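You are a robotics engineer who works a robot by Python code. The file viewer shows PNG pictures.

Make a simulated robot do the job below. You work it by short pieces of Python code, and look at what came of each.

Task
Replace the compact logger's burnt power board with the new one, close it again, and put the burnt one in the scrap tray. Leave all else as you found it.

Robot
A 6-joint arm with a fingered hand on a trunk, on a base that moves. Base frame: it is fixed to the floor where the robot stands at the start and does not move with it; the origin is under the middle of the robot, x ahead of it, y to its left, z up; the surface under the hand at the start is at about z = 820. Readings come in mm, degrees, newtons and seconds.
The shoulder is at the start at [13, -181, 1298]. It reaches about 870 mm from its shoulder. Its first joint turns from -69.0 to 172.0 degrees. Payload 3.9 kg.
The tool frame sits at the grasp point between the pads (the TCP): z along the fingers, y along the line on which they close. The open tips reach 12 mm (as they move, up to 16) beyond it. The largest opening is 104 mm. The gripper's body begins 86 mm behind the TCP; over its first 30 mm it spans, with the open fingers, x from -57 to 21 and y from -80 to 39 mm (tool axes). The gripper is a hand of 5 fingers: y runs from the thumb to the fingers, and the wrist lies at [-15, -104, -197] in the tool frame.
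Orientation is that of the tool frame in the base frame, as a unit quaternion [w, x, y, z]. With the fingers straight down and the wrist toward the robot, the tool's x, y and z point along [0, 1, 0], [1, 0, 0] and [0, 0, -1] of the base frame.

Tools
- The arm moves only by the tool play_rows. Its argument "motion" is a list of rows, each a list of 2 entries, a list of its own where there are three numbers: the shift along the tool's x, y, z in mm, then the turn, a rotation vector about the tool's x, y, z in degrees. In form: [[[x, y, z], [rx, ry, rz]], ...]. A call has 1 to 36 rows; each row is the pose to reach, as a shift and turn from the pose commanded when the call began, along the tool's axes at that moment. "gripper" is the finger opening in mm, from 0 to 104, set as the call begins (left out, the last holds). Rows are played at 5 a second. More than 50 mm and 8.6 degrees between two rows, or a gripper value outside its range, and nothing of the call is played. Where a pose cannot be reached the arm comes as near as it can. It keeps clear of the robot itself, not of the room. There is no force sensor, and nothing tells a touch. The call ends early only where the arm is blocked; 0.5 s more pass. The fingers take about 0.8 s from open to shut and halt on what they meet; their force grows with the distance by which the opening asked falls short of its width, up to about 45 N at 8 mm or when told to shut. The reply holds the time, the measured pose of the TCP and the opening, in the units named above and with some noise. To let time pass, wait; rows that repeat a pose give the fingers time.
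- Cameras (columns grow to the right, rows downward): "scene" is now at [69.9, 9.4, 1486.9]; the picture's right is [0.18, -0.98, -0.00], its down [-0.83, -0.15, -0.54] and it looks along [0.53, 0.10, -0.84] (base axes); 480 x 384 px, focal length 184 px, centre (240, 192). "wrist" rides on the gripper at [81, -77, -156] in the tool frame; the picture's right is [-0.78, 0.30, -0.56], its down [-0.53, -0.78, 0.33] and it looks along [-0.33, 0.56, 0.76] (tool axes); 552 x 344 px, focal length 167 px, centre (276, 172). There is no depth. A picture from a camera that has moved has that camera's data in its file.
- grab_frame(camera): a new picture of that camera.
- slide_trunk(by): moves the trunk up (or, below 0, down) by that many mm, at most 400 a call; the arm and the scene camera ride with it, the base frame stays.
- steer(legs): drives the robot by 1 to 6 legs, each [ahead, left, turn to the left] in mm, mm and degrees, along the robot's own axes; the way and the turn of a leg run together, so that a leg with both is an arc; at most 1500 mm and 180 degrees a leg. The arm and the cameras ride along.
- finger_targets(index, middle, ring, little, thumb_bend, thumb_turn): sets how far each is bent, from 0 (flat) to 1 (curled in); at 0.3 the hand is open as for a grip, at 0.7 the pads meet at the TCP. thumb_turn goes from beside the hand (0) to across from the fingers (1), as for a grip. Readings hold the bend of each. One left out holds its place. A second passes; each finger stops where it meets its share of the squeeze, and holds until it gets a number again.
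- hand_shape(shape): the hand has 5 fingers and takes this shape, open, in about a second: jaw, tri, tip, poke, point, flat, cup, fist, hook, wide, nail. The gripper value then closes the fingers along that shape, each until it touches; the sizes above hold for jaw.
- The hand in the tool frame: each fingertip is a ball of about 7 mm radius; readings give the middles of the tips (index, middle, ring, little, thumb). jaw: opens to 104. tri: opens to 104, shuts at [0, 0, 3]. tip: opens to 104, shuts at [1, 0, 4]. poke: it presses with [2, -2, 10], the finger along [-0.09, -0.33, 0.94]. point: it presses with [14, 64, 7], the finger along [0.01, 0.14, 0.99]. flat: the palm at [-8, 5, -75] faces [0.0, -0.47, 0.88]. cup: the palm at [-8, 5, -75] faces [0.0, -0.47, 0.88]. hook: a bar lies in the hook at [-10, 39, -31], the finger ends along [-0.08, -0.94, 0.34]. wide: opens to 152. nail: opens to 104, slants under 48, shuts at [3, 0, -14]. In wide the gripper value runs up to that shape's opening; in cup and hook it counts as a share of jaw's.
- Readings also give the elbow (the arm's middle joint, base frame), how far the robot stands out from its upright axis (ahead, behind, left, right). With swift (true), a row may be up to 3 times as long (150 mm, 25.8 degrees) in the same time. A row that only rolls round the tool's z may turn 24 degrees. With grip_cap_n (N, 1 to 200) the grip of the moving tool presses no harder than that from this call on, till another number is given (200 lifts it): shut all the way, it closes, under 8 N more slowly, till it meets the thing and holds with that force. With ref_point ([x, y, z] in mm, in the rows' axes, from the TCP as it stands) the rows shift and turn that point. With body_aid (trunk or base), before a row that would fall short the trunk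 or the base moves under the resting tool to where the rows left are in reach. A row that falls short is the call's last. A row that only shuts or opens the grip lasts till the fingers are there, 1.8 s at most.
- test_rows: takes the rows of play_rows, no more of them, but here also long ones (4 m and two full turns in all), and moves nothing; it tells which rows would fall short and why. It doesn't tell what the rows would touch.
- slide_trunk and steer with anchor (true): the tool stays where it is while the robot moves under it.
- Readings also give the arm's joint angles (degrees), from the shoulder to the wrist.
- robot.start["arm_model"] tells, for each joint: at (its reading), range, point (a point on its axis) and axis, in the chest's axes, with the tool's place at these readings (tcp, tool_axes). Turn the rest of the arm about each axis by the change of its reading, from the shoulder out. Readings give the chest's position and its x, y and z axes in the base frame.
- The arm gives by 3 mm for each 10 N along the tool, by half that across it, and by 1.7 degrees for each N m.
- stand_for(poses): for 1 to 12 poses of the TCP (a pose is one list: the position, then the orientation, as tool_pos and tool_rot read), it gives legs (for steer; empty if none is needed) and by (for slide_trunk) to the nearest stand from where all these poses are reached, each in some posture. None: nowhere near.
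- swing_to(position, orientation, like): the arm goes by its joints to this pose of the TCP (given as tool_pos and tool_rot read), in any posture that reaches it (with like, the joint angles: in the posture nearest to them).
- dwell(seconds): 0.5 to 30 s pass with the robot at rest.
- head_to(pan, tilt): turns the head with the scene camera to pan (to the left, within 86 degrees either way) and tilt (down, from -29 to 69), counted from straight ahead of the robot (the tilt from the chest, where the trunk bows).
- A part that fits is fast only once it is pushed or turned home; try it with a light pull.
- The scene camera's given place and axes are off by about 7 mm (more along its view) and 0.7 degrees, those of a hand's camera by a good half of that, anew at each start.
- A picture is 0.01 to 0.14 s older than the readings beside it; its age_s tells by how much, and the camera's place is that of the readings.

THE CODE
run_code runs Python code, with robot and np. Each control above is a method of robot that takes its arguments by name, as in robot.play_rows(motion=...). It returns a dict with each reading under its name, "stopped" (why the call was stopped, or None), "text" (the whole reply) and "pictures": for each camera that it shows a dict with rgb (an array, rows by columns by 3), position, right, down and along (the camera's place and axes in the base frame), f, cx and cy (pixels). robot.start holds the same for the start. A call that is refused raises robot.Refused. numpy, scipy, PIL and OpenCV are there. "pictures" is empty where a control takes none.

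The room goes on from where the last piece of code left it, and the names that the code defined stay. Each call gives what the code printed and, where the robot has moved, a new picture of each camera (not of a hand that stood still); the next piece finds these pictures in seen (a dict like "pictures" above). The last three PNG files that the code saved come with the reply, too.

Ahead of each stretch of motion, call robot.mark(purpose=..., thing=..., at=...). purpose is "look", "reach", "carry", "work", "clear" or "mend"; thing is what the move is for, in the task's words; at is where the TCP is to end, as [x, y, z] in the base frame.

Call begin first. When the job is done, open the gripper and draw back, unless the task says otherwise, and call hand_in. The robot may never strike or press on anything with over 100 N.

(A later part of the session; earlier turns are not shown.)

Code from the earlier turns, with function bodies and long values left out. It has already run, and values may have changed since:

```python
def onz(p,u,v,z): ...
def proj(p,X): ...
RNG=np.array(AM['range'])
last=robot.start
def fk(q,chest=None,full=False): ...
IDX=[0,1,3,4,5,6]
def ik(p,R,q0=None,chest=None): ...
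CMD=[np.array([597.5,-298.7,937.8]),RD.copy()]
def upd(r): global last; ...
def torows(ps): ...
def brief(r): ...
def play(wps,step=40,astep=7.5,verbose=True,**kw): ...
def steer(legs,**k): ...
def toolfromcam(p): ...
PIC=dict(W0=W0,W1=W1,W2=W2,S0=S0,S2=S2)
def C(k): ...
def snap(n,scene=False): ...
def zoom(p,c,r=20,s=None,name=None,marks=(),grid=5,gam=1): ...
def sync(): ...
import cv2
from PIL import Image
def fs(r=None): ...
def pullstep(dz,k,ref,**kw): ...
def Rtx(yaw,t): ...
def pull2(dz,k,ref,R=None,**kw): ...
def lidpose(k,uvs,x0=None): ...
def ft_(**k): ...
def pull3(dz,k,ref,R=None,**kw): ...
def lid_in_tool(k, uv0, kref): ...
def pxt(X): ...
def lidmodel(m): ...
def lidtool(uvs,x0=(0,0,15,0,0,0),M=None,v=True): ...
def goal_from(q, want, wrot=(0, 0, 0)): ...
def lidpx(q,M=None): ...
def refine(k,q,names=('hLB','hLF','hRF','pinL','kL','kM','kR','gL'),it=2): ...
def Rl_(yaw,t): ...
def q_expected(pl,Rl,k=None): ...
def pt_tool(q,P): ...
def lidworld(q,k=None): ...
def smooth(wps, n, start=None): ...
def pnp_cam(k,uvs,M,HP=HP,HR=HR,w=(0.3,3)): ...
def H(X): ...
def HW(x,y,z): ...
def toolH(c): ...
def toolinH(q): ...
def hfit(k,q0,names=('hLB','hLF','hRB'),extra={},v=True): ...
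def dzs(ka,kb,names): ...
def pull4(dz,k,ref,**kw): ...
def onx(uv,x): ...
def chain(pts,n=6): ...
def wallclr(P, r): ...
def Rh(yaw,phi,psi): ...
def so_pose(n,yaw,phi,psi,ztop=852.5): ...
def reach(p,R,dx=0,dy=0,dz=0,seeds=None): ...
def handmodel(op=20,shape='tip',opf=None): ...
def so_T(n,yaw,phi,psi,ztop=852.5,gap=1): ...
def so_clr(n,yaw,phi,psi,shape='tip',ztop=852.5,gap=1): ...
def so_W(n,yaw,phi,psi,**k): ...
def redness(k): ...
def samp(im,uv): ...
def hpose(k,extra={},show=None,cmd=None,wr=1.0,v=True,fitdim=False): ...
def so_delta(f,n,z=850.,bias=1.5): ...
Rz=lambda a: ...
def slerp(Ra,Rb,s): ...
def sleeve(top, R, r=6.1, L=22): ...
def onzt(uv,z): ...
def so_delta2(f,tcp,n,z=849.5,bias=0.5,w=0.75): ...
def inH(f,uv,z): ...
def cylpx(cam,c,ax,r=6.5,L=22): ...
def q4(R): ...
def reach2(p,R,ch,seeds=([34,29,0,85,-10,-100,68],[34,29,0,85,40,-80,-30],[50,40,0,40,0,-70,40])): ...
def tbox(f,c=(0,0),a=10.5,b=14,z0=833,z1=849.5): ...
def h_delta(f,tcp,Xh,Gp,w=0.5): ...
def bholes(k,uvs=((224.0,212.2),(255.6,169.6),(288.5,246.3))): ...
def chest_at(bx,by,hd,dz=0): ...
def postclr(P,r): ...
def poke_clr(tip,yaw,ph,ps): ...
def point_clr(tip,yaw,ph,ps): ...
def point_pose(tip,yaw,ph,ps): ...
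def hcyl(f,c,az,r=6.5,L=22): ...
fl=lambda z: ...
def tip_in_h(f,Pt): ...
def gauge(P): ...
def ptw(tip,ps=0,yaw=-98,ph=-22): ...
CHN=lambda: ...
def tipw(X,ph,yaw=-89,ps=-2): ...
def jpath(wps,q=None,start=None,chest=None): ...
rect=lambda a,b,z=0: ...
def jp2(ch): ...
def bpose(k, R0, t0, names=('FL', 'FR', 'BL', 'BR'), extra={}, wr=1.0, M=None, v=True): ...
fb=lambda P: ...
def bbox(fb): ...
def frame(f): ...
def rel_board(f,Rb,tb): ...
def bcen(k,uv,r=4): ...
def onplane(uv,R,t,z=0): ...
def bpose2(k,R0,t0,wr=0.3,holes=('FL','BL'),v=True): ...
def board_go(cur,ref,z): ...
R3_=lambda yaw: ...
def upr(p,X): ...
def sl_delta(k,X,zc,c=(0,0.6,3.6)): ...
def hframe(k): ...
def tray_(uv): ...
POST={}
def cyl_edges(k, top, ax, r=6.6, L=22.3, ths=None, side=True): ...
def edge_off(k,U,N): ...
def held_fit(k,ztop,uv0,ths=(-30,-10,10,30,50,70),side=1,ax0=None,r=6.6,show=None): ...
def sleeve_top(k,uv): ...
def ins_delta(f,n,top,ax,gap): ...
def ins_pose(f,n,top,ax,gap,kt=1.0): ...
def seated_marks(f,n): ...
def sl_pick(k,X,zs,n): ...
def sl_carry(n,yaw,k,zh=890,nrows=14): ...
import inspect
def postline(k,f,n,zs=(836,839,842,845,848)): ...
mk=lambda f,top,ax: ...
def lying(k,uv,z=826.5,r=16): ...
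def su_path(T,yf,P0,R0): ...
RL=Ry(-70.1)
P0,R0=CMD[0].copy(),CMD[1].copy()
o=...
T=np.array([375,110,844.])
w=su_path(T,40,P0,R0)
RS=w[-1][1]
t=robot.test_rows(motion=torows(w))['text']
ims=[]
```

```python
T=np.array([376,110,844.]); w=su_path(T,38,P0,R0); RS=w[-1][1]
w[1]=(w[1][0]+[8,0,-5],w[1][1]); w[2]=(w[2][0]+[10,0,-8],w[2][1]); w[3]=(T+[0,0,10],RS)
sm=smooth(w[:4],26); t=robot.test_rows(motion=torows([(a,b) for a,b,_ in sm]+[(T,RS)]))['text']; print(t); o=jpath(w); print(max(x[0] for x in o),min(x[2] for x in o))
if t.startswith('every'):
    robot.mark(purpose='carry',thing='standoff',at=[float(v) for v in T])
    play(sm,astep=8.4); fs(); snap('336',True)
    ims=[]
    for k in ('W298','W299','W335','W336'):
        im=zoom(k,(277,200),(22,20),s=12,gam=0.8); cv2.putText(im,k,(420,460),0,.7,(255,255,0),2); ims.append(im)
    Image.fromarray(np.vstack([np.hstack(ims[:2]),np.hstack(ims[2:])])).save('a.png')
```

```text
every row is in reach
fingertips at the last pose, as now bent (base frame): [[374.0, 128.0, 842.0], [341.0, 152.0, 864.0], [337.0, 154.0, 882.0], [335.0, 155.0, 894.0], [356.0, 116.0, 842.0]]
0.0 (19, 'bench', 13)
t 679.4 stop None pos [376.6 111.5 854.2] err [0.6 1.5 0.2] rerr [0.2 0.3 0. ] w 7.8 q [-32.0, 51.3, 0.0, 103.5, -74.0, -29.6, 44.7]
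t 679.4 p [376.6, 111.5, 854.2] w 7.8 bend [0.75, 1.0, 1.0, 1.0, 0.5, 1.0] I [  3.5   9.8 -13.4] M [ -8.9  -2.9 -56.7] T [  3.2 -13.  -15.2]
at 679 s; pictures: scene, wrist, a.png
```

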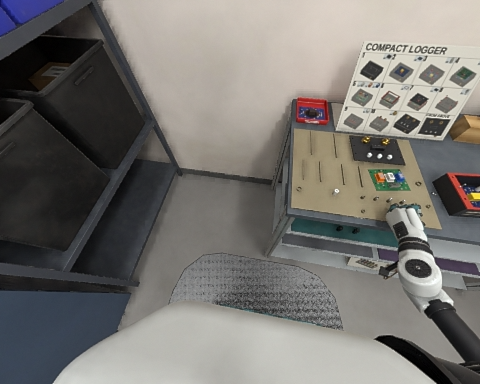

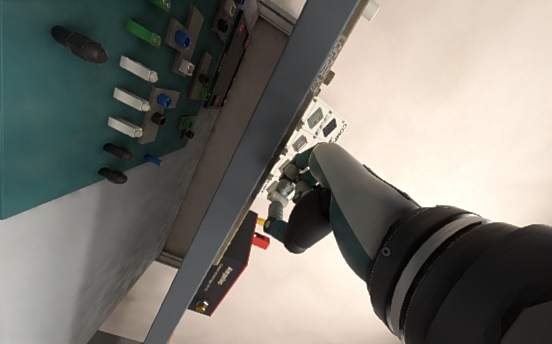

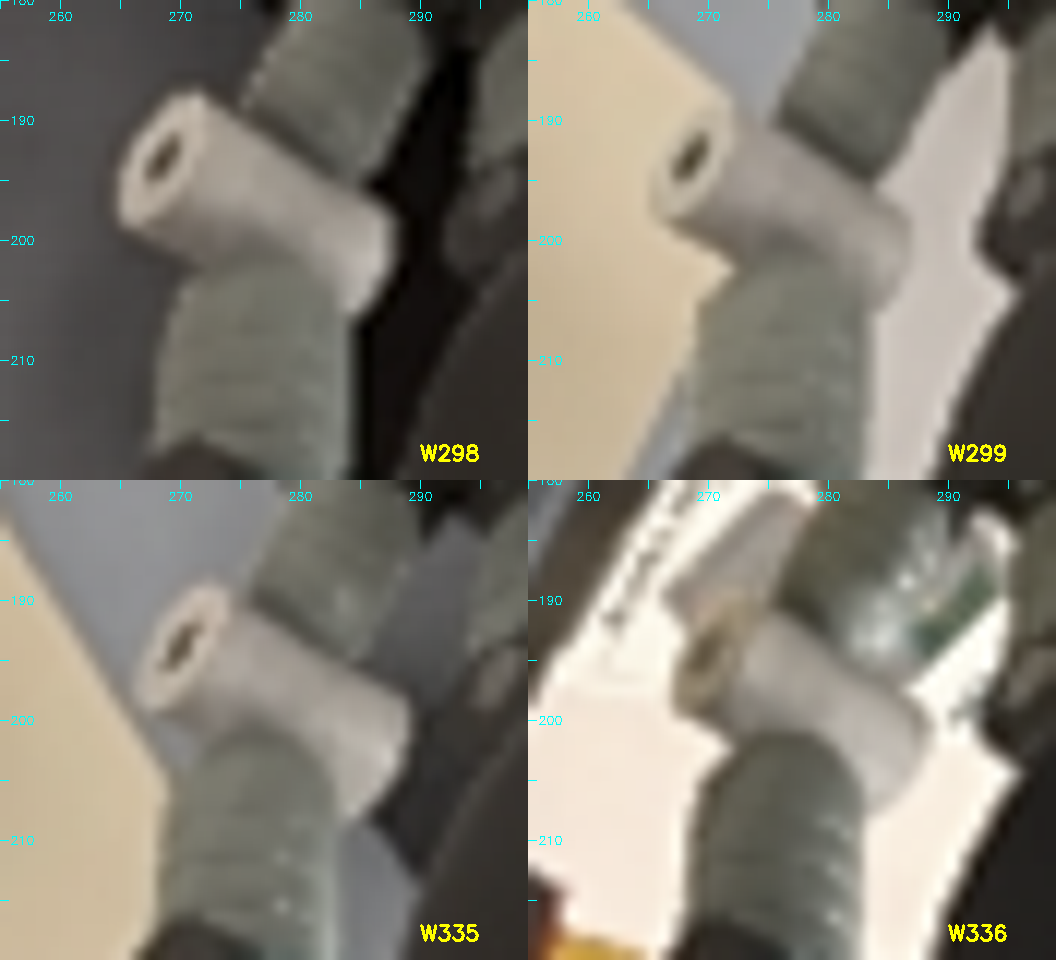

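```python
T=np.array([376,110,842.3])
play([(T+[0,0,z],RS) for z in (7,3,1,0)]); fs(); snap('337')
robot.mark(purpose='clear',thing='standoff',at=[366.,122.,900.])
play([(T,RS)]*4,gripper=30); fs(); snap('338')
a=zoom('W337',(277,200),(24,22),s=12,gam=0.8); b=zoom('W338',(277,200),(24,22),s=12,gam=0.8); Image.fromarray(np.hstack([a,b])).save('a.png')
```

```text
t 680.4 stop None pos [376.4 110.7 842.2] err [ 0.4  0.7 -0.1] rerr [0.2 0.3 0. ] w 7.8 q [-30.9, 49.4, 0.0, 101.4, -77.6, -28.1, 46.9]
t 680.4 p [376.4, 110.7, 842.2] w 7.8 bend [0.75, 1.0, 1.0, 1.0, 0.5, 1.0] I [  3.5   9.8 -13.4] M [ -8.9  -2.9 -56.7] T [  3.2 -13.  -15.2]
t 682.3 stop None pos [376.2 110.7 842.2] err [ 0.2  0.7 -0.1] rerr [0.2 0.3 0. ] w 31.3 q [-31.0, 49.4, 0.0, 101.4, -77.6, -28.1, 46.9]
t 682.3 p [376.2, 110.7, 842.2] w 31.3 bend [0.7, 0.93, 0.95, 0.97, 0.5, 1.0] I [  2.4  21.8 -14. ] M [ -8.4  -3.9 -47.4] T [  2.2 -23.6 -15. ]
at 682 s; pictures: scene, wrist, a.png
```

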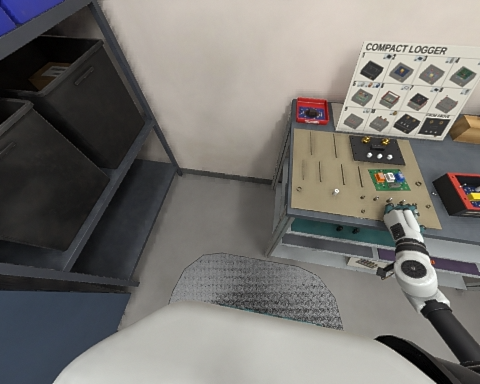

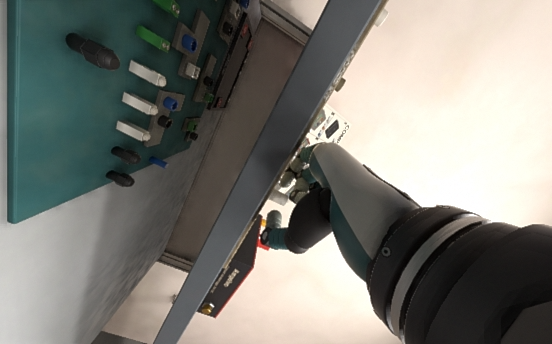

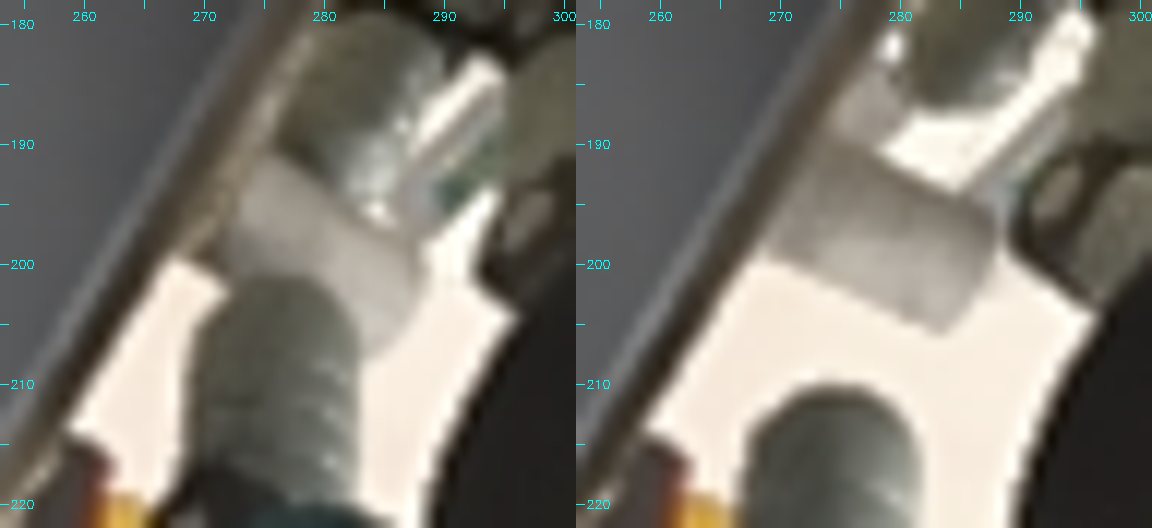

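```python
zh=RS[:,2].copy(); zh[2]=0; zh/=np.linalg.norm(zh)
XS=T+RS@np.array([5,-1.5,-14]); XS[2]=850; print(XS)
RP=R3_(-42.4)
w=[(T-zh*6+[0,0,5],RS),(T-zh*9+[0,0,30],RS),(np.array([384,112,890.]),Rh(28,-62,0)),(np.array([390,116,905.]),Rh(-2,-32,0)),(np.array([372,121,900.]),RP)]
sm=smooth(w,20); t=robot.test_rows(motion=torows([(a,b) for a,b,_ in sm]+[(np.r_[XS[:2],847],RP)]))['text']; print(t); o=jpath(w); print(max(x[0] for x in o),min(x[2] for x in o),o[-1])
if t.startswith('every'):
    play(sm,astep=8.4); fs(); snap('339',True)
    p=C('W339'); zoom('W339',proj(p,XS),(24,20),gam=0.8,name='a.png',marks=[proj(p,XS)])
```

```text
[365.75 120.69 850.  ]
every row is in reach
fingertips at the last pose, as now bent (base frame): [[383.0, 109.0, 861.0], [355.0, 120.0, 893.0], [342.0, 110.0, 902.0], [334.0, 103.0, 909.0], [350.0, 140.0, 860.0]]
0.1 (24, 'bench', 13) (np.float64(0.1), [-17, 73, 126, 25, -76, 85], (146, 'bench', 13))
t 687.7 stop None pos [372.4 123.4 900.3] err [0.4 2.4 0.3] rerr [ 0.1  0.  -0.2] w 31.0 q [-17.8, 73.9, 0.0, 127.4, 24.7, -77.1, 85.9]
t 687.7 p [372.4, 123.4, 900.3] w 31.0 bend [0.7, 0.93, 0.95, 0.96, 0.5, 1.0] I [  2.4  21.8 -14. ] M [ -8.4  -3.9 -47.4] T [  2.2 -23.6 -15. ]
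a.png origin 233 194 scale 25
at 688 s; pictures: scene, wrist, a.png
```

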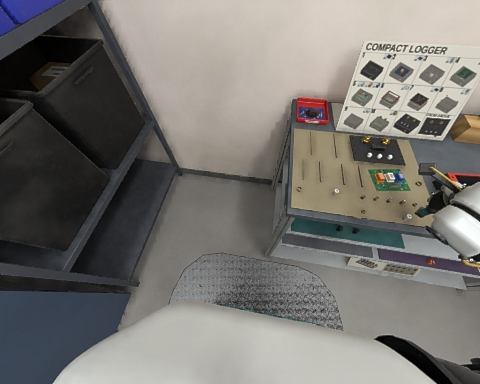

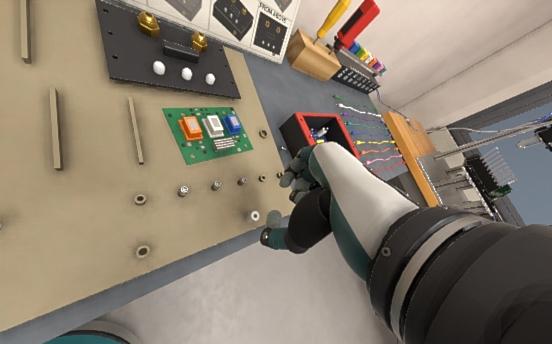

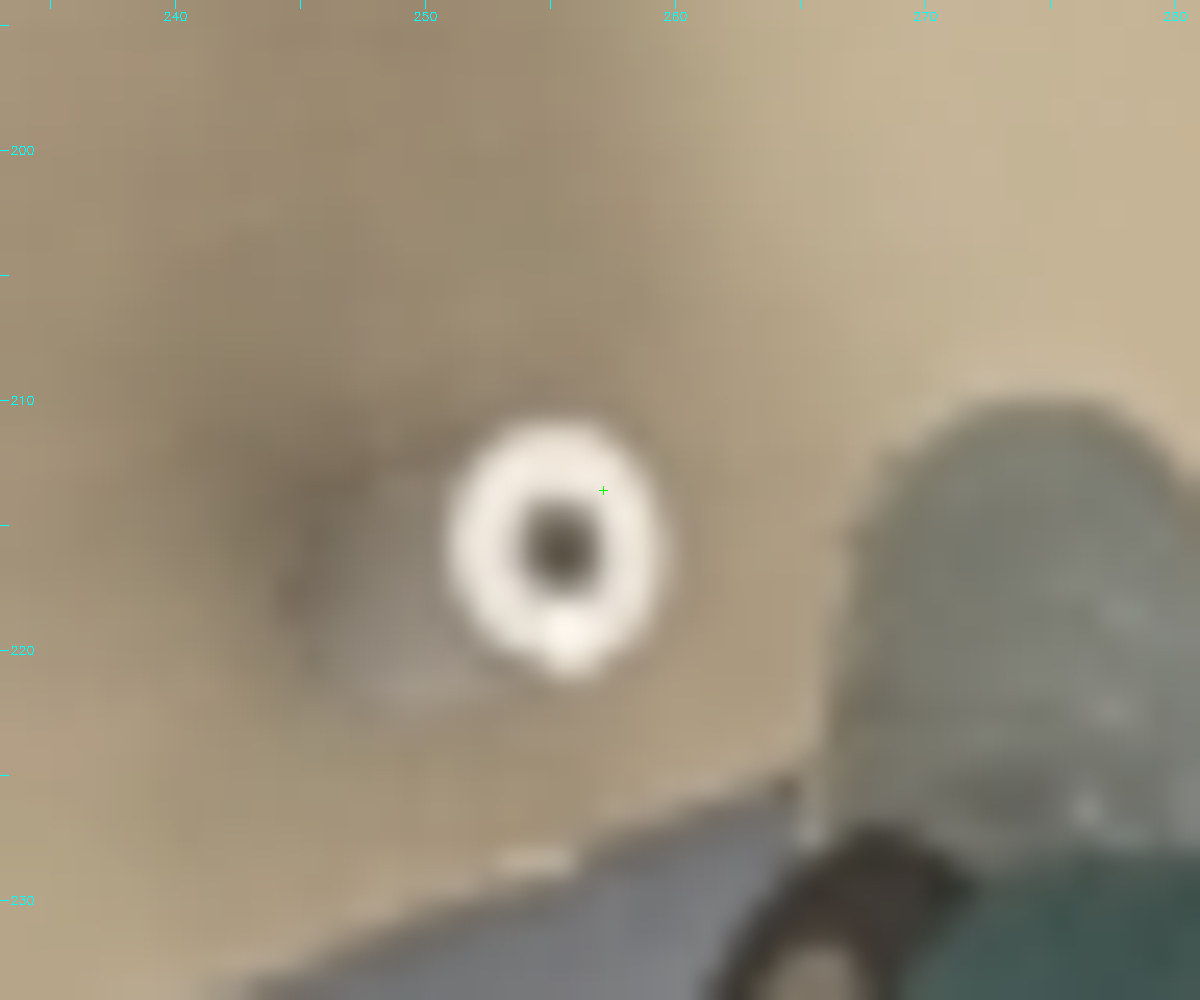

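```python
p=C('W339'); XS=onz(p,*sleeve_top('W339',(255.3,216)),850); print(XS)
d=sl_delta('W339',XS,844.,c=(1.0,1.5,3.6)); tg=CMD[0]+d; print(tg)
robot.mark(purpose='reach',thing='standoff',at=[float(v) for v in tg])
upd(robot.hand_shape(shape='tri'))
play(smooth([(tg+[0,0,40],RP),(tg+[0,0,25],RP)],5),gripper=28,grip_cap_n=200); fs(); snap('340')
p=C('W340'); uv=sleeve_top('W340',proj(p,XS)); X2=onz(p,*uv,850); print(uv,X2); zoom('W340',uv,(24,20),gam=0.8,name='a.png',marks=[uv])
```

```text
[363.47 124.41 850.  ]
[361.54 122.53 846.47]
t 689.8 stop None pos [368.6 125.4 894.6] err [ 7.1  2.9 23.1] rerr [ 0.1  0.  -0.1] w 34.8 q [-19.6, 74.6, 0.0, 127.8, 23.8, -76.1, 87.4]
t 689.8 p [368.6, 125.4, 894.6] w 34.8 bend [0.56, 0.57, 0.95, 0.96, 0.52, 1.0] I [ 9.8 24.8  3.8] M [-8.9 24.1  3.5] T [ -0.3 -22.8   3.4]
[258.27 212.44] [364.7  123.85 850.  ]
a.png origin 234 192 scale 25
at 690 s; pictures: scene, wrist, a.png
```

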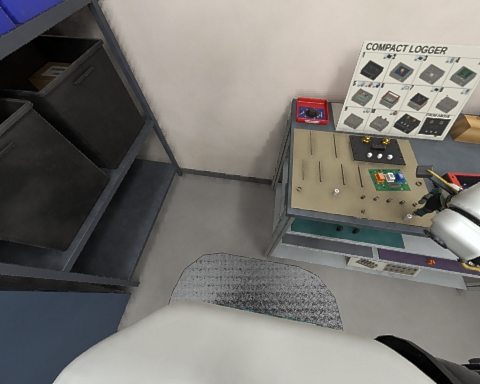

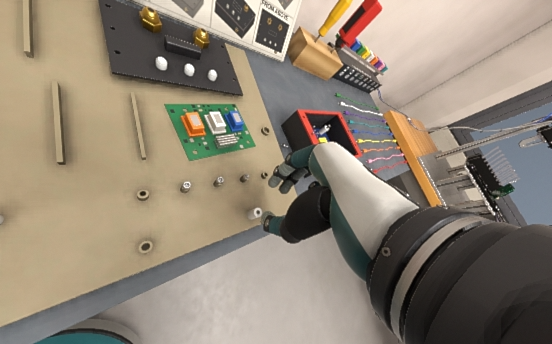

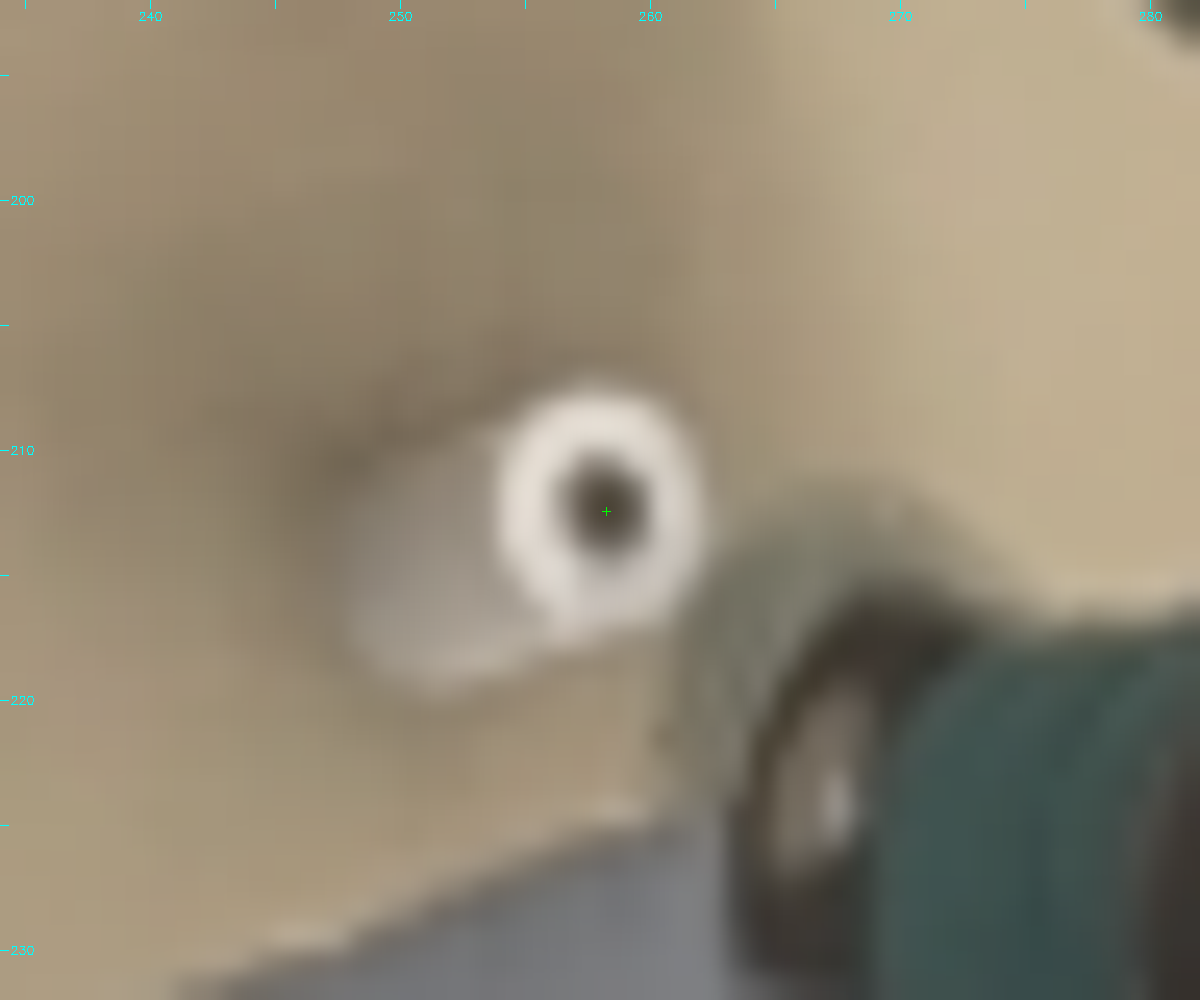

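```python
print(last['text'])
sync(); print(CMD[0])
for yaw in (-42.4,-52,-60,-70,-80,-88):
    Rq=R3_(yaw); d=np.r_[X2[:2],844]-Rq@np.array([1,1.5,3.6])
    w=[(d+[0,0,45],Rq),(d+[0,0,25],Rq),(d,Rq)]; o=jpath(w)
    print(yaw,max(x[0] for x in o),o[-1][1],robot.test_rows(motion=torows(w))['text'][:160].split('\n')[0])
```

```text
clock: 689.8
tool_pos: [368.6, 125.4, 894.6]
tool_rot: [0.019, 0.915, 0.403, 0.009]
width: 34.8
shape: tri
bend: [0.56, 0.57, 0.95, 0.96, 0.52, 1.0]
fingertips: [[9.8, 24.8, 3.8], [-8.9, 24.1, 3.5], [-25.5, -7.0, -55.4], [-37.3, -7.6, -62.1], [-0.3, -22.8, 3.4]]
joint angles: [-19.6, 74.6, 0.0, 127.8, 23.8, -76.1, 87.4]
elbow: [-12.7, 73.4, 1110.7]
out of reach, approached as far as the arm can: row 2 (row 2: the arm can't take that pose from this posture; short by 7.0 mm and 0.0 degrees)
joints allow a turn about the tool's z of: [0.0, 0.0]
trunk travel left (down, up): [-309.0, 148.0]
robot x, y, heading: [-30.8, 570.5, -0.1]
stands out: [448.0, 310.0, 284.0, 581.0]
chest position: [-43.9, 569.1, 1203.9]
chest axes: [[0.9982, -0.0021, -0.0591], [0.0023, 1.0, 0.0038], [0.0591, -0.004, 0.9982]]
head pan, tilt: [10.1, 56.9]
[369.31 125.14 894.7 ]
-42.4 3.7 [-13, 53, 122, 13, -79, 69] would fall short: row 1 (row 1: the arm can't take that pose from this posture; short by 6.0 mm and 0.0 degrees; another posture of the arm reaches the last pos
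-52 0.0 [-45, 105, 124, 22, -62, 130] every row is in reach
-60 0.0 [-48, 112, 124, 28, -64, 141] every row is in reach
-70 0.0 [-50, 121, 123, 38, -65, 152] every row is in reach
-80 0.0 [-51, 129, 122, 49, -64, 161] every row is in reach
-88 0.0 [-52, 135, 121, 58, -61, 166] every row is in reach
at 690 s; pictures: scene, wrist
```

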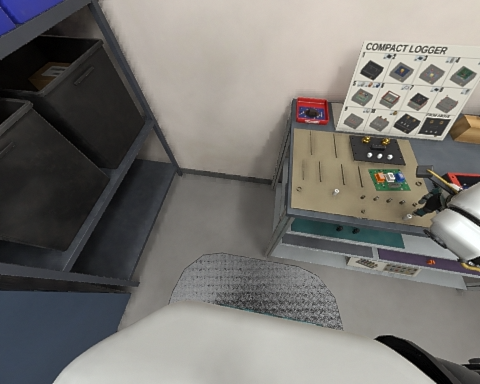

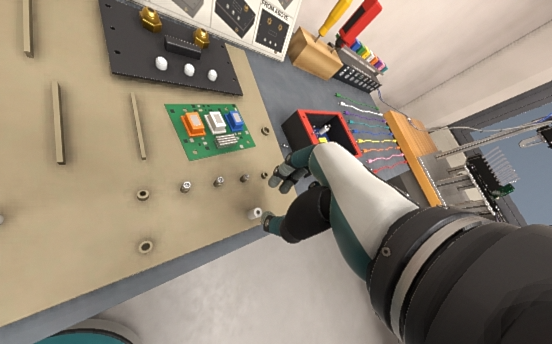

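```python
for yaw in (-35,-25,-15,-5,10):
    Rq=R3_(yaw); d=np.r_[X2[:2],844]-Rq@np.array([1,1.5,3.6])
    w=[(d+[4,0,45],slerp(CMD[1],Rq,.6)),(d+[0,0,25],Rq),(d,Rq),(d+[0,0,20],Rq),(d+[15,-10,60],Rq),(HW(-34,46,905),RP)]; o=jpath(w)
    print(yaw,max(x[0] for x in o),[x[1][1] for x in o],robot.test_rows(motion=torows(w))['text'][:160].split('\n')[0])
```

```text
-35 12.1 [73, 74, 65, 74, 74, 75, 76, 78, 79, 80, 81, 70, 65, 61] would fall short: row 1, 2, 4, 5, 6 (row 1: the arm can't take that pose from this posture; short by 4.0 mm and 4.0 degrees; another posture of the arm reaches 
-25 23.0 [73, 74, 75, 75, 76, 75, 76, 76, 78, 79, 80, 81, 82, 72, 66, 61] would fall short: row 1, 2, 3, 4, 5, 6 (row 1: the arm can't take that pose from this posture; short by 4.0 mm and 10.0 degrees; another posture of the arm reac
-15 32.8 [73, 74, 75, 76, 77, 77, 77, 78, 78, 79, 80, 81, 82, 82, 75, 66, 61] would fall short: row 1, 2, 3, 4, 5, 6 (row 1: the arm can't take that pose from this posture; short by 4.0 mm and 16.0 degrees; another posture of the arm reac
-5 39.6 [73, 74, 75, 76, 77, 78, 79, 80, 79, 80, 81, 81, 82, 82, 82, 83, 79, 67, 61] would fall short: row 1, 2, 3, 4, 5, 6 (row 1: the arm can't take that pose from this posture; short by 5.0 mm and 22.0 degrees; another posture of the arm reac
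10 42.0 [73, 74, 75, 76, 77, 78, 79, 81, 83, 84, 84, 84, 85, 86, 86, 85, 84, 84, 84, 84, 79, 67, 61] would fall short: row 1, 2, 3, 4, 5, 6 (row 1: the arm can't take that pose from this posture; short by 5.0 mm and 31.0 degrees; another posture of the arm reac
at 690 s; pictures: scene, wrist
```

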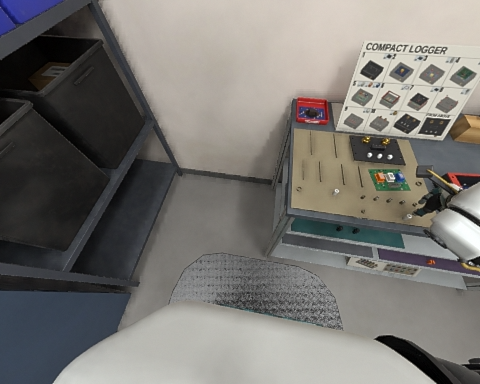

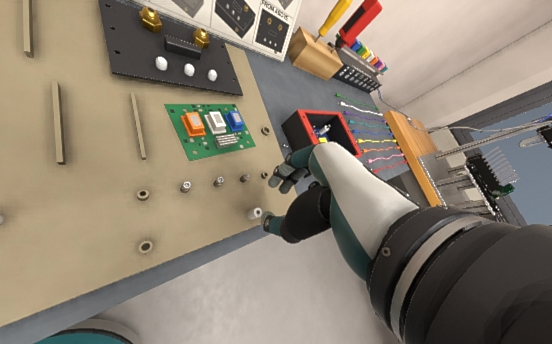

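```python
seed=np.array([-5,50,0,122,12,-80,70.])
for yaw in (-48,-55,-65,-80):
    Rq=R3_(yaw); d=np.r_[X2[:2],844]-Rq@np.array([1,1.5,3.6])
    q,e=ik(d+[0,0,25],Rq,seed,None); 
    w=[(d,Rq),(d+[0,0,20],Rq),(d+[18,-6,60],Rq),(HW(-34,46,905),RP)]; o=jpath(w,q=q,start=(d+[0,0,25],Rq))
    print(yaw,round(e,1),q.round(0),max(x[0] for x in o),[x[1][1] for x in o])
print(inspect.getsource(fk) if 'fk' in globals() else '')
```

```text
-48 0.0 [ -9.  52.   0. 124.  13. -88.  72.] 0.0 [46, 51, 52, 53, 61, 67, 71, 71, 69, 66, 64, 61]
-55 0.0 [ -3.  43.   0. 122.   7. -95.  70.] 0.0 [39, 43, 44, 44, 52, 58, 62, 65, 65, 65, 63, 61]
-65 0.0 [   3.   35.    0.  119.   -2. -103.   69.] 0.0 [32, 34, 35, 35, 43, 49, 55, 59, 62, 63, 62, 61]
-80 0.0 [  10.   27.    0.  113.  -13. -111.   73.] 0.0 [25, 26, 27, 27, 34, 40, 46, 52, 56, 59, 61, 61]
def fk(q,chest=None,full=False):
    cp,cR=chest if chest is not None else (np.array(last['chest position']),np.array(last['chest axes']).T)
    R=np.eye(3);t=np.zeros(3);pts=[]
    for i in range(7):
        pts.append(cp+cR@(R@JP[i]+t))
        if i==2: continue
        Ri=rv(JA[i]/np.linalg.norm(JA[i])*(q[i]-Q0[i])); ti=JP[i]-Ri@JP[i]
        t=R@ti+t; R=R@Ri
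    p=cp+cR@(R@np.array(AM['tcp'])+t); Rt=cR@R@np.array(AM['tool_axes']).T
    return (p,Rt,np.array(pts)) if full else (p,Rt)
at 690 s; pictures: none, as the robot has not moved
```

```python
RP=R3_(-55); d=np.r_[X2[:2],844]-RP@np.array([1,1.5,3.6]); hov=d+[0,0,27]
q1,e=ik(hov,RP,seed,None); q0=np.array(last['joint angles'])
print([fk(q0+(q1-q0)*s)[0].round(0).tolist() for s in np.linspace(0,1,7)])
zmin=min(fk(q0+(q1-q0)*s)[0][2] for s in np.linspace(0,1,21))
from scipy.spatial.transform import Rotation as Rot
def quat(R): x,y,z,w_=Rot.from_matrix(R).as_quat(); return [float(w_),float(x),float(y),float(z)]
if zmin>865:
    robot.mark(purpose='reach',thing='standoff',at=[float(v) for v in d])
    r=upd(robot.swing_to(position=[float(v) for v in hov],orientation=quat(RP),like=[float(v) for v in q1])); CMD[0],CMD[1]=hov.copy(),RP.copy(); brief(r); fs(); snap('341')
    p=C('W341'); uv=sleeve_top('W341',proj(p,X2)); X2=onz(p,*uv,850); print(uv,X2); zoom('W341',uv,(24,20),gam=0.8,name='a.png',marks=[uv])
```

```text
[[368.0, 128.0, 896.0], [368.0, 120.0, 896.0], [367.0, 115.0, 894.0], [366.0, 112.0, 890.0], [365.0, 113.0, 886.0], [364.0, 117.0, 880.0], [363.0, 125.0, 875.0]]
t 691.7 stop None pos [361.9 124.9 874.5] err [-1.   0.3 -0. ] rerr [-0.   0.1  0.2] w 29.3 q [-3.0, 43.4, 0.0, 123.2, 6.8, -96.2, 69.4]
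t 691.7 p [361.9, 124.9, 874.5] w 29.3 bend [0.59, 0.59, 0.95, 0.96, 0.59, 1.0] I [ 8.4 20.5  3.7] M [-8.5 20.7  4.5] T [ -0.8 -21.9   2.4]
[263.11 205.79] [363.53 124.7  850.  ]
a.png origin 239 186 scale 25
at 692 s; pictures: scene, wrist, a.png
```

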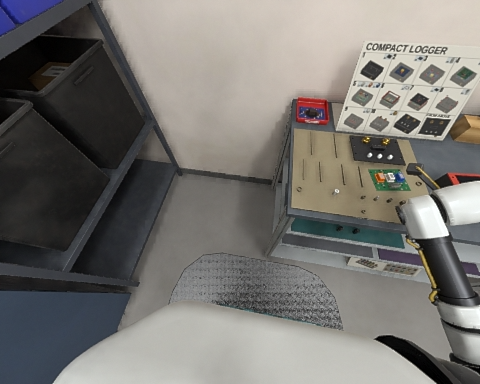

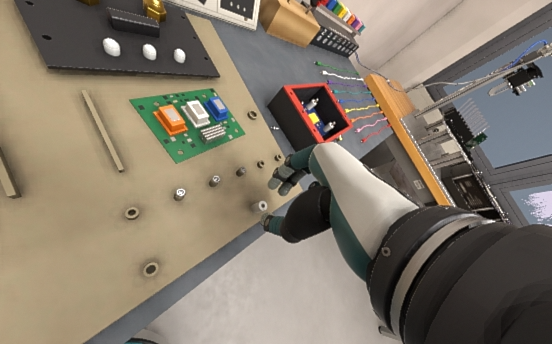

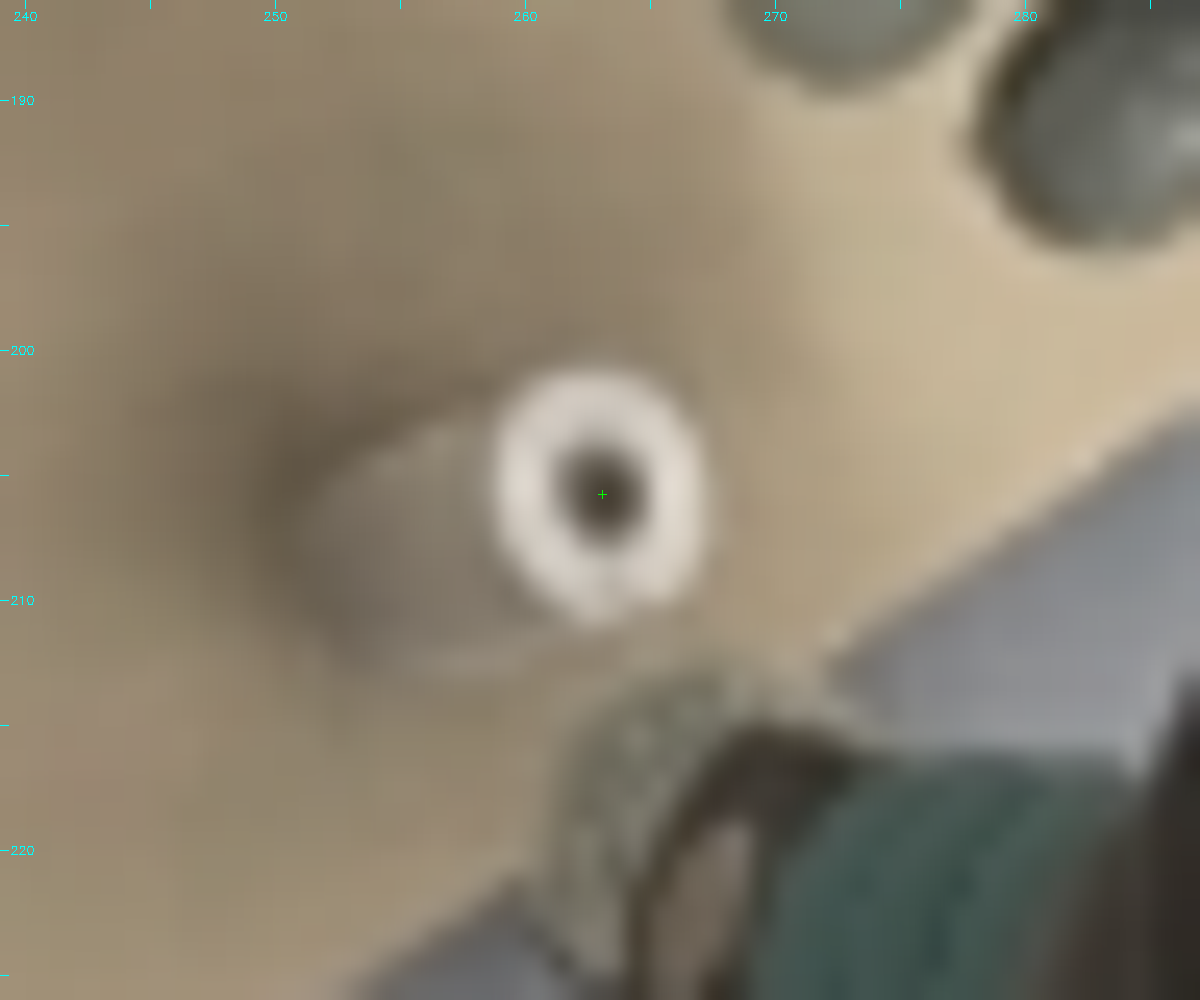

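```python
NEXT=HW(*POST['BL'][:2],870); ZT3=sl_pick('W341',X2,828,'342')
```

```text
[ -1.28   1.75 -27.36]
t 693.0 stop None pos [363.1 125.9 846.9] err [ 1.4 -0.5 -0.3] rerr [-0.1  0.2  0.2] w 29.3 q [-4.0, 38.6, 0.0, 120.0, 2.2, -92.4, 67.2]
t 693.0 p [363.1, 125.9, 846.9] w 29.3 bend [0.59, 0.59, 0.95, 0.96, 0.59, 1.0] I [ 8.4 20.5  3.7] M [-8.5 20.7  4.5] T [ -0.8 -21.9   2.4]
[276.35 199.07] [363.47 122.69 850.  ] [-0.33 -0.79  0.29]
t 694.8 stop None pos [363.  125.6 847. ] err [ 1.6 -0.2 -0.2] rerr [-0.1  0.3  0.2] w 5.1 q [-4.1, 38.8, 0.0, 120.0, 2.3, -92.3, 67.3]
t 694.8 p [363.0, 125.6, 847.0] w 5.1 bend [0.68, 0.68, 0.97, 0.98, 0.68, 1.0] I [8.4 8.7 3.7] M [-9.3  8.8  4.1] T [-0.1 -9.3  2.9]
t 695.9 stop None pos [362.1 126.2 857.4] err [ 0.7  0.4 -0.8] rerr [-0.1  0.2  0.2] w 5.2 q [-3.6, 40.2, 0.0, 121.4, 3.7, -94.1, 67.9]
t 695.9 p [362.1, 126.2, 857.4] w 5.2 bend [0.68, 0.69, 0.98, 0.99, 0.68, 1.0] I [8.4 8.7 3.7] M [-9.3  8.8  4.1] T [  0.5 -11.3   3.6]
top z in tool -2.6600564271971923
at 696 s; pictures: scene, wrist, a.png
```

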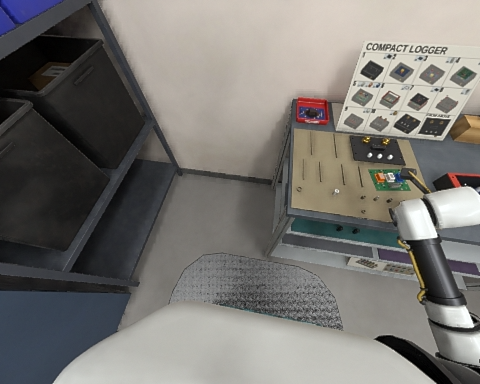

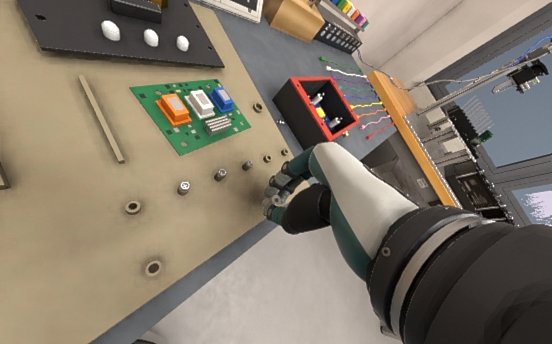

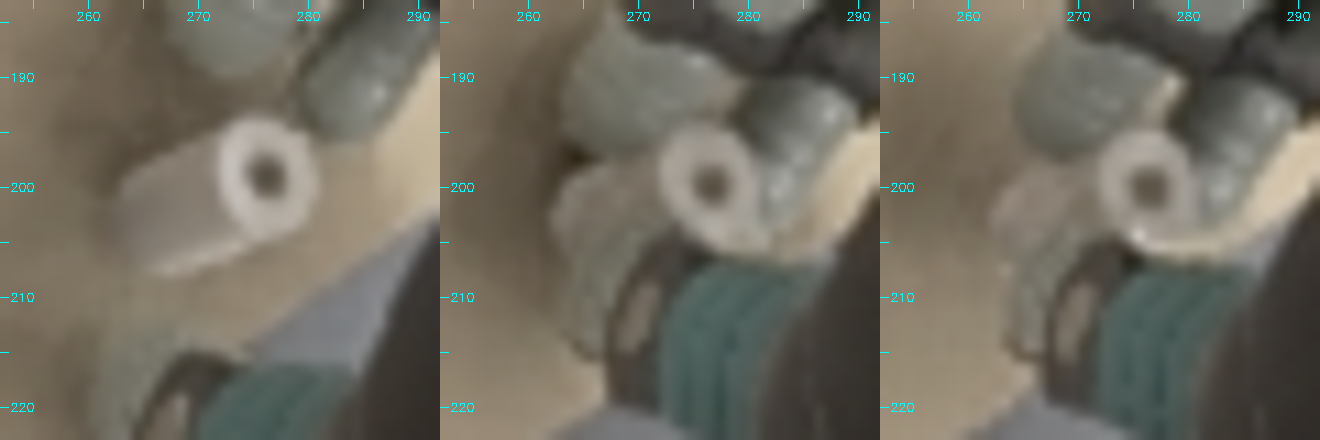

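```python
tcp,f=sl_carry('BL',-88,'343',zh=890,nrows=16)
ZTOP=ZT3+2.2
top,ax=held_fit('W343',ZTOP,np.array([276.3,200.]),show='a.png'); ins_delta(f,'BL',top,ax,0); print(pxt(f(POST['BL']))); _=hpose('W343',show='b.png')
```

```text
0.0 (53, 'logger', 13) (np.float64(0.0), [55, 31, 35, -18, -73, 68], (53, 'logger', 13))
t 700.3 stop None pos [504.5 -72.  891.5] err [0.8 0.4 1.5] rerr [-0.1 -0.2  0.2] w 5.2 q [53.2, 31.6, 0.0, 42.5, -16.2, -79.3, 66.4]
t 700.3 p [504.5, -72.0, 891.5] w 5.2 bend [0.69, 0.69, 0.98, 0.99, 0.68, 1.0] I [8.4 8.7 3.7] M [-9.3  8.8  4.1] T [  0.5 -11.3   3.6]
W343 TCP in housing [ 35.2  34.5 892.6] cmd [ 33.9  34.4 890. ] rot [-0.1 -0.   0. ] med res 0.1 108 ['hLB', 'hLF', 'hRB'] 
W343 top px [276.56 200.17] top [-1.6  2.3 -0.5] bottom [ 5.4 -0.7 20.5] px [262.25 202.94] tilt [18.1 -7.8] res [ 0.2 -0.7  0.   0.   0.1  0.8 -0.9]
a.png origin 253 188 scale 35
bottom in housing [ 40.6  34.2 872.1] axis tilt [18.3  4.7] delta [-6.7  0.2 -7.9]
[[263.08 206.79]]
W343 TCP in housing [ 35.2  34.5 892.6] cmd [ 33.9  34.4 890. ] rot [-0.1 -0.   0. ] med res 0.1 108 ['hLB', 'hLF', 'hRB'] 
b.png origin 190 125 scale 7
at 700 s; pictures: scene, wrist, a.png, b.png
```

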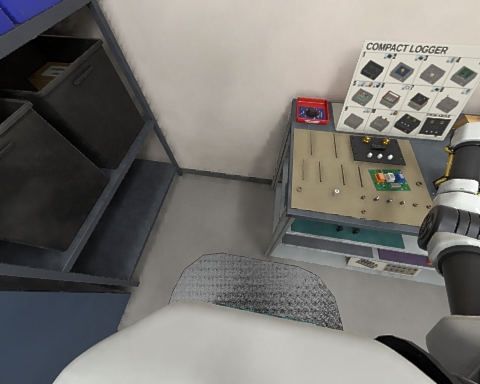

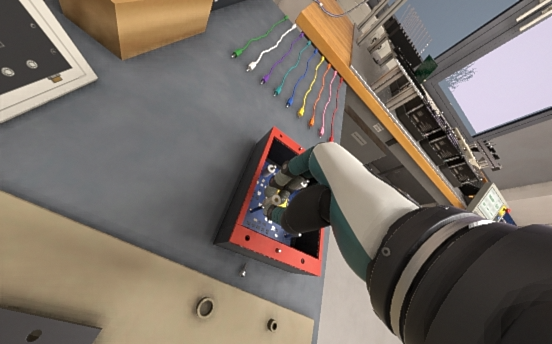

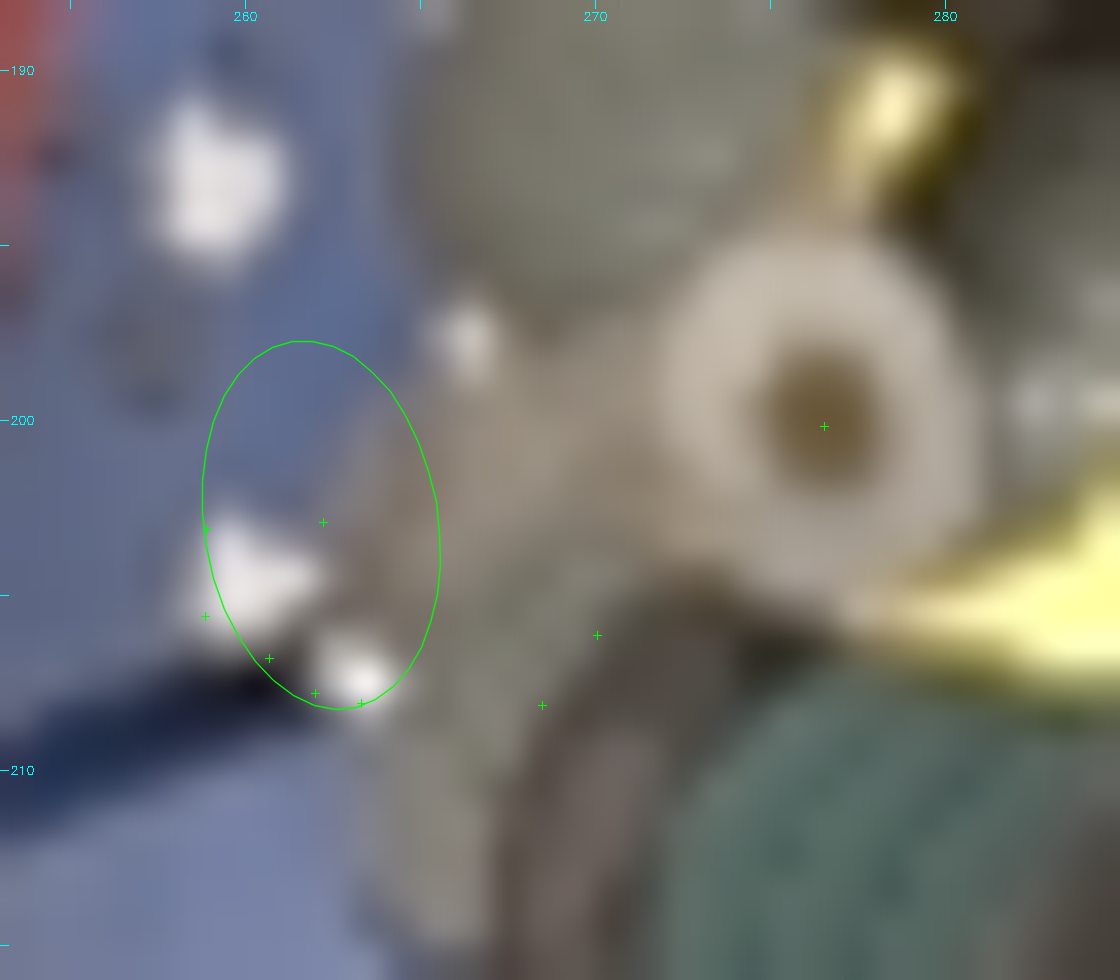

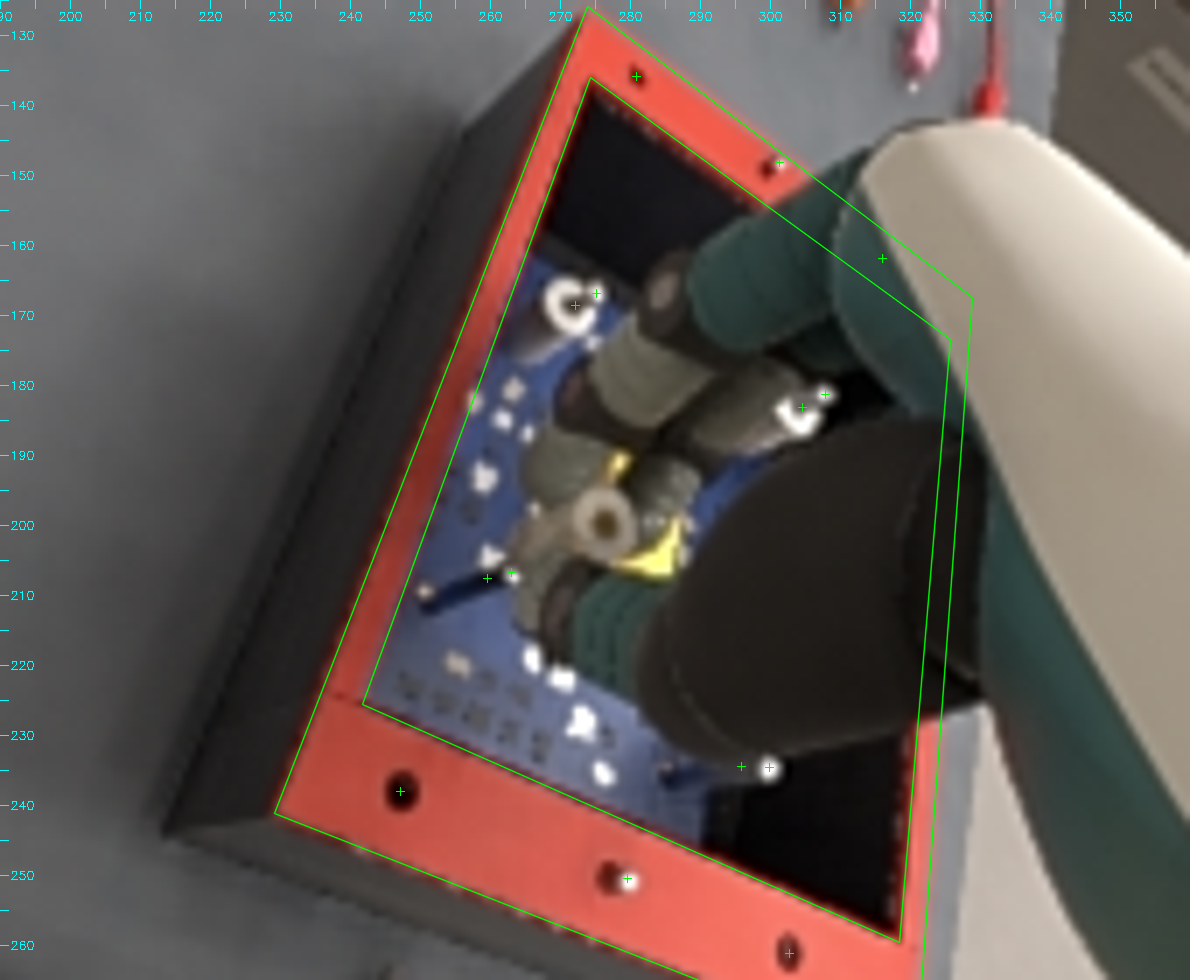

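```python
ptp,Rtp=toolfromcam(PIC['W342a']); axp=Rtp.T@np.array([0,0,-1.]); print(axp)
def ell(top,ax): return cyl_edges(0,top,ax,ths=np.arange(0,361,10),side=False)[0]
ims=[]
for k,uv in (('W342a',(276.3,199.1)),('W342c',(276.5,200)),('W343',(276.5,200.1))):
    uv=sleeve_top(k,uv); tp=onzt(uv,ZTOP); print(k,uv,tp,pxt(tp+axp*22.3))
    ims.append(zoom(k,(270,202),(12,11),s=19,gam=0.7,marks=[ell(tp,axp),ell(tp-axp*22.3,axp)]))
Image.fromarray(np.hstack(ims)).save('a.png')
top=tp; ax=axp; ins_delta(f,'BL',top,ax,0)
print(bcen('W343',(263.1,206.8),2) if 'bcen' in globals() else '')
```

```text
[ 0.   -0.04  1.  ]
W342a [276.35 199.07] [-0.89  3.39 -0.46] [[266.44 203.27]]
W342c [276.56 200.25] [-1.67  2.2  -0.46] [[266.62 204.37]]
W343 [276.56 200.17] [-1.63  2.28 -0.46] [[266.61 204.29]]
bottom in housing [ 33.5  32.4 870.8] axis tilt [0.2 0.1] delta [ 0.3  2.  -6.7]
[263.4  207.46]
at 700 s; pictures: a.png
```

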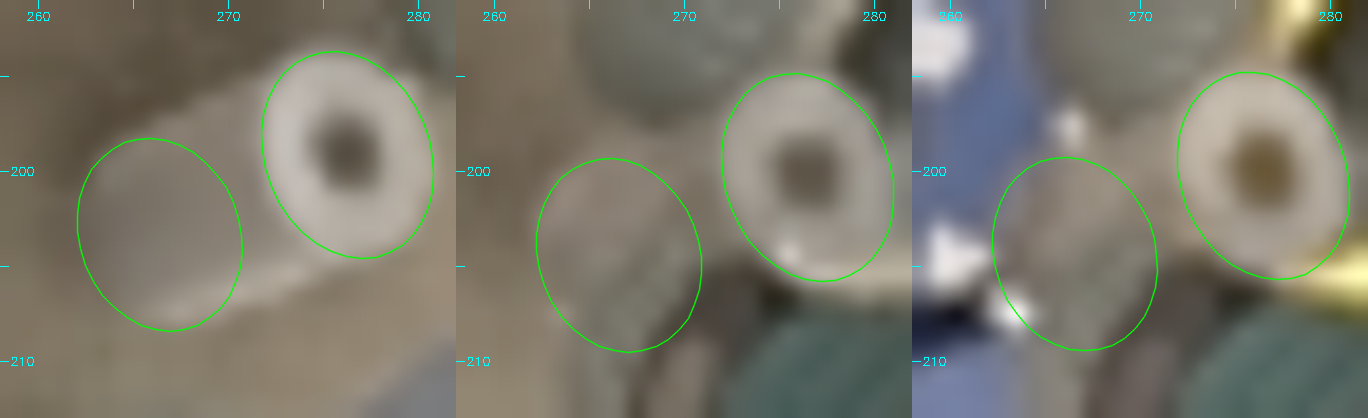

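```python
pg,Rg=ins_pose(f,'BL',top,ax,2.0,kt=0)
play(smooth([(pg+[0,0,2],Rg),(pg,Rg)],4)); fs(); snap('344'); tcp,f=hpose('W344')
def see_ins(k,f,n,uv0,ax):
    uv=sleeve_top(k,uv0); tp=onzt(uv,ZTOP); print(k,'top px',uv.round(2),'bottom px',pxt(tp+ax*22.3)[0].round(2),'post px',pxt(f(POST[n]))[0].round(2))
    zoom(k,(269,203),(16,13),s=30,gam=0.7,marks=[ell(tp,ax),ell(tp-ax*22.3,ax),pxt(f(POST[n]))[0]],name='a.png'); return tp
top=see_ins('W344',f,'BL',(276.5,200.1),ax); ins_delta(f,'BL',top,ax,0)
```

```text
bottom in housing [ 33.5  32.4 870.8] axis tilt [0.2 0.1] delta [ 0.3  2.  -4.7]
t 701.3 stop None pos [505.1 -70.1 884.9] err [ 1.3  0.3 -0.4] rerr [-0.1 -0.2  0.2] w 5.2 q [52.9, 31.4, 0.0, 42.3, -16.2, -78.9, 66.8]
t 701.3 p [505.1, -70.1, 884.9] w 5.2 bend [0.69, 0.69, 0.98, 0.99, 0.68, 1.0] I [8.4 8.7 3.7] M [-9.3  8.8  4.1] T [  0.5 -11.3   3.6]
W344 TCP in housing [ 35.6  36.  888.5] cmd [ 34.2  36.4 885.3] rot [-0.1  0.1  0.1] med res 0.12 108 ['hLB', 'hLF', 'hRB'] 
W344 top px [276.57 200.04] bottom px [266.63 204.17] post px [265.26 205.2 ]
a.png origin 253 190 scale 30
bottom in housing [ 34.   33.8 866.8] axis tilt [0.3 0.2] delta [-0.1  0.6 -2.6]
at 701 s; pictures: scene, wrist, a.png
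```

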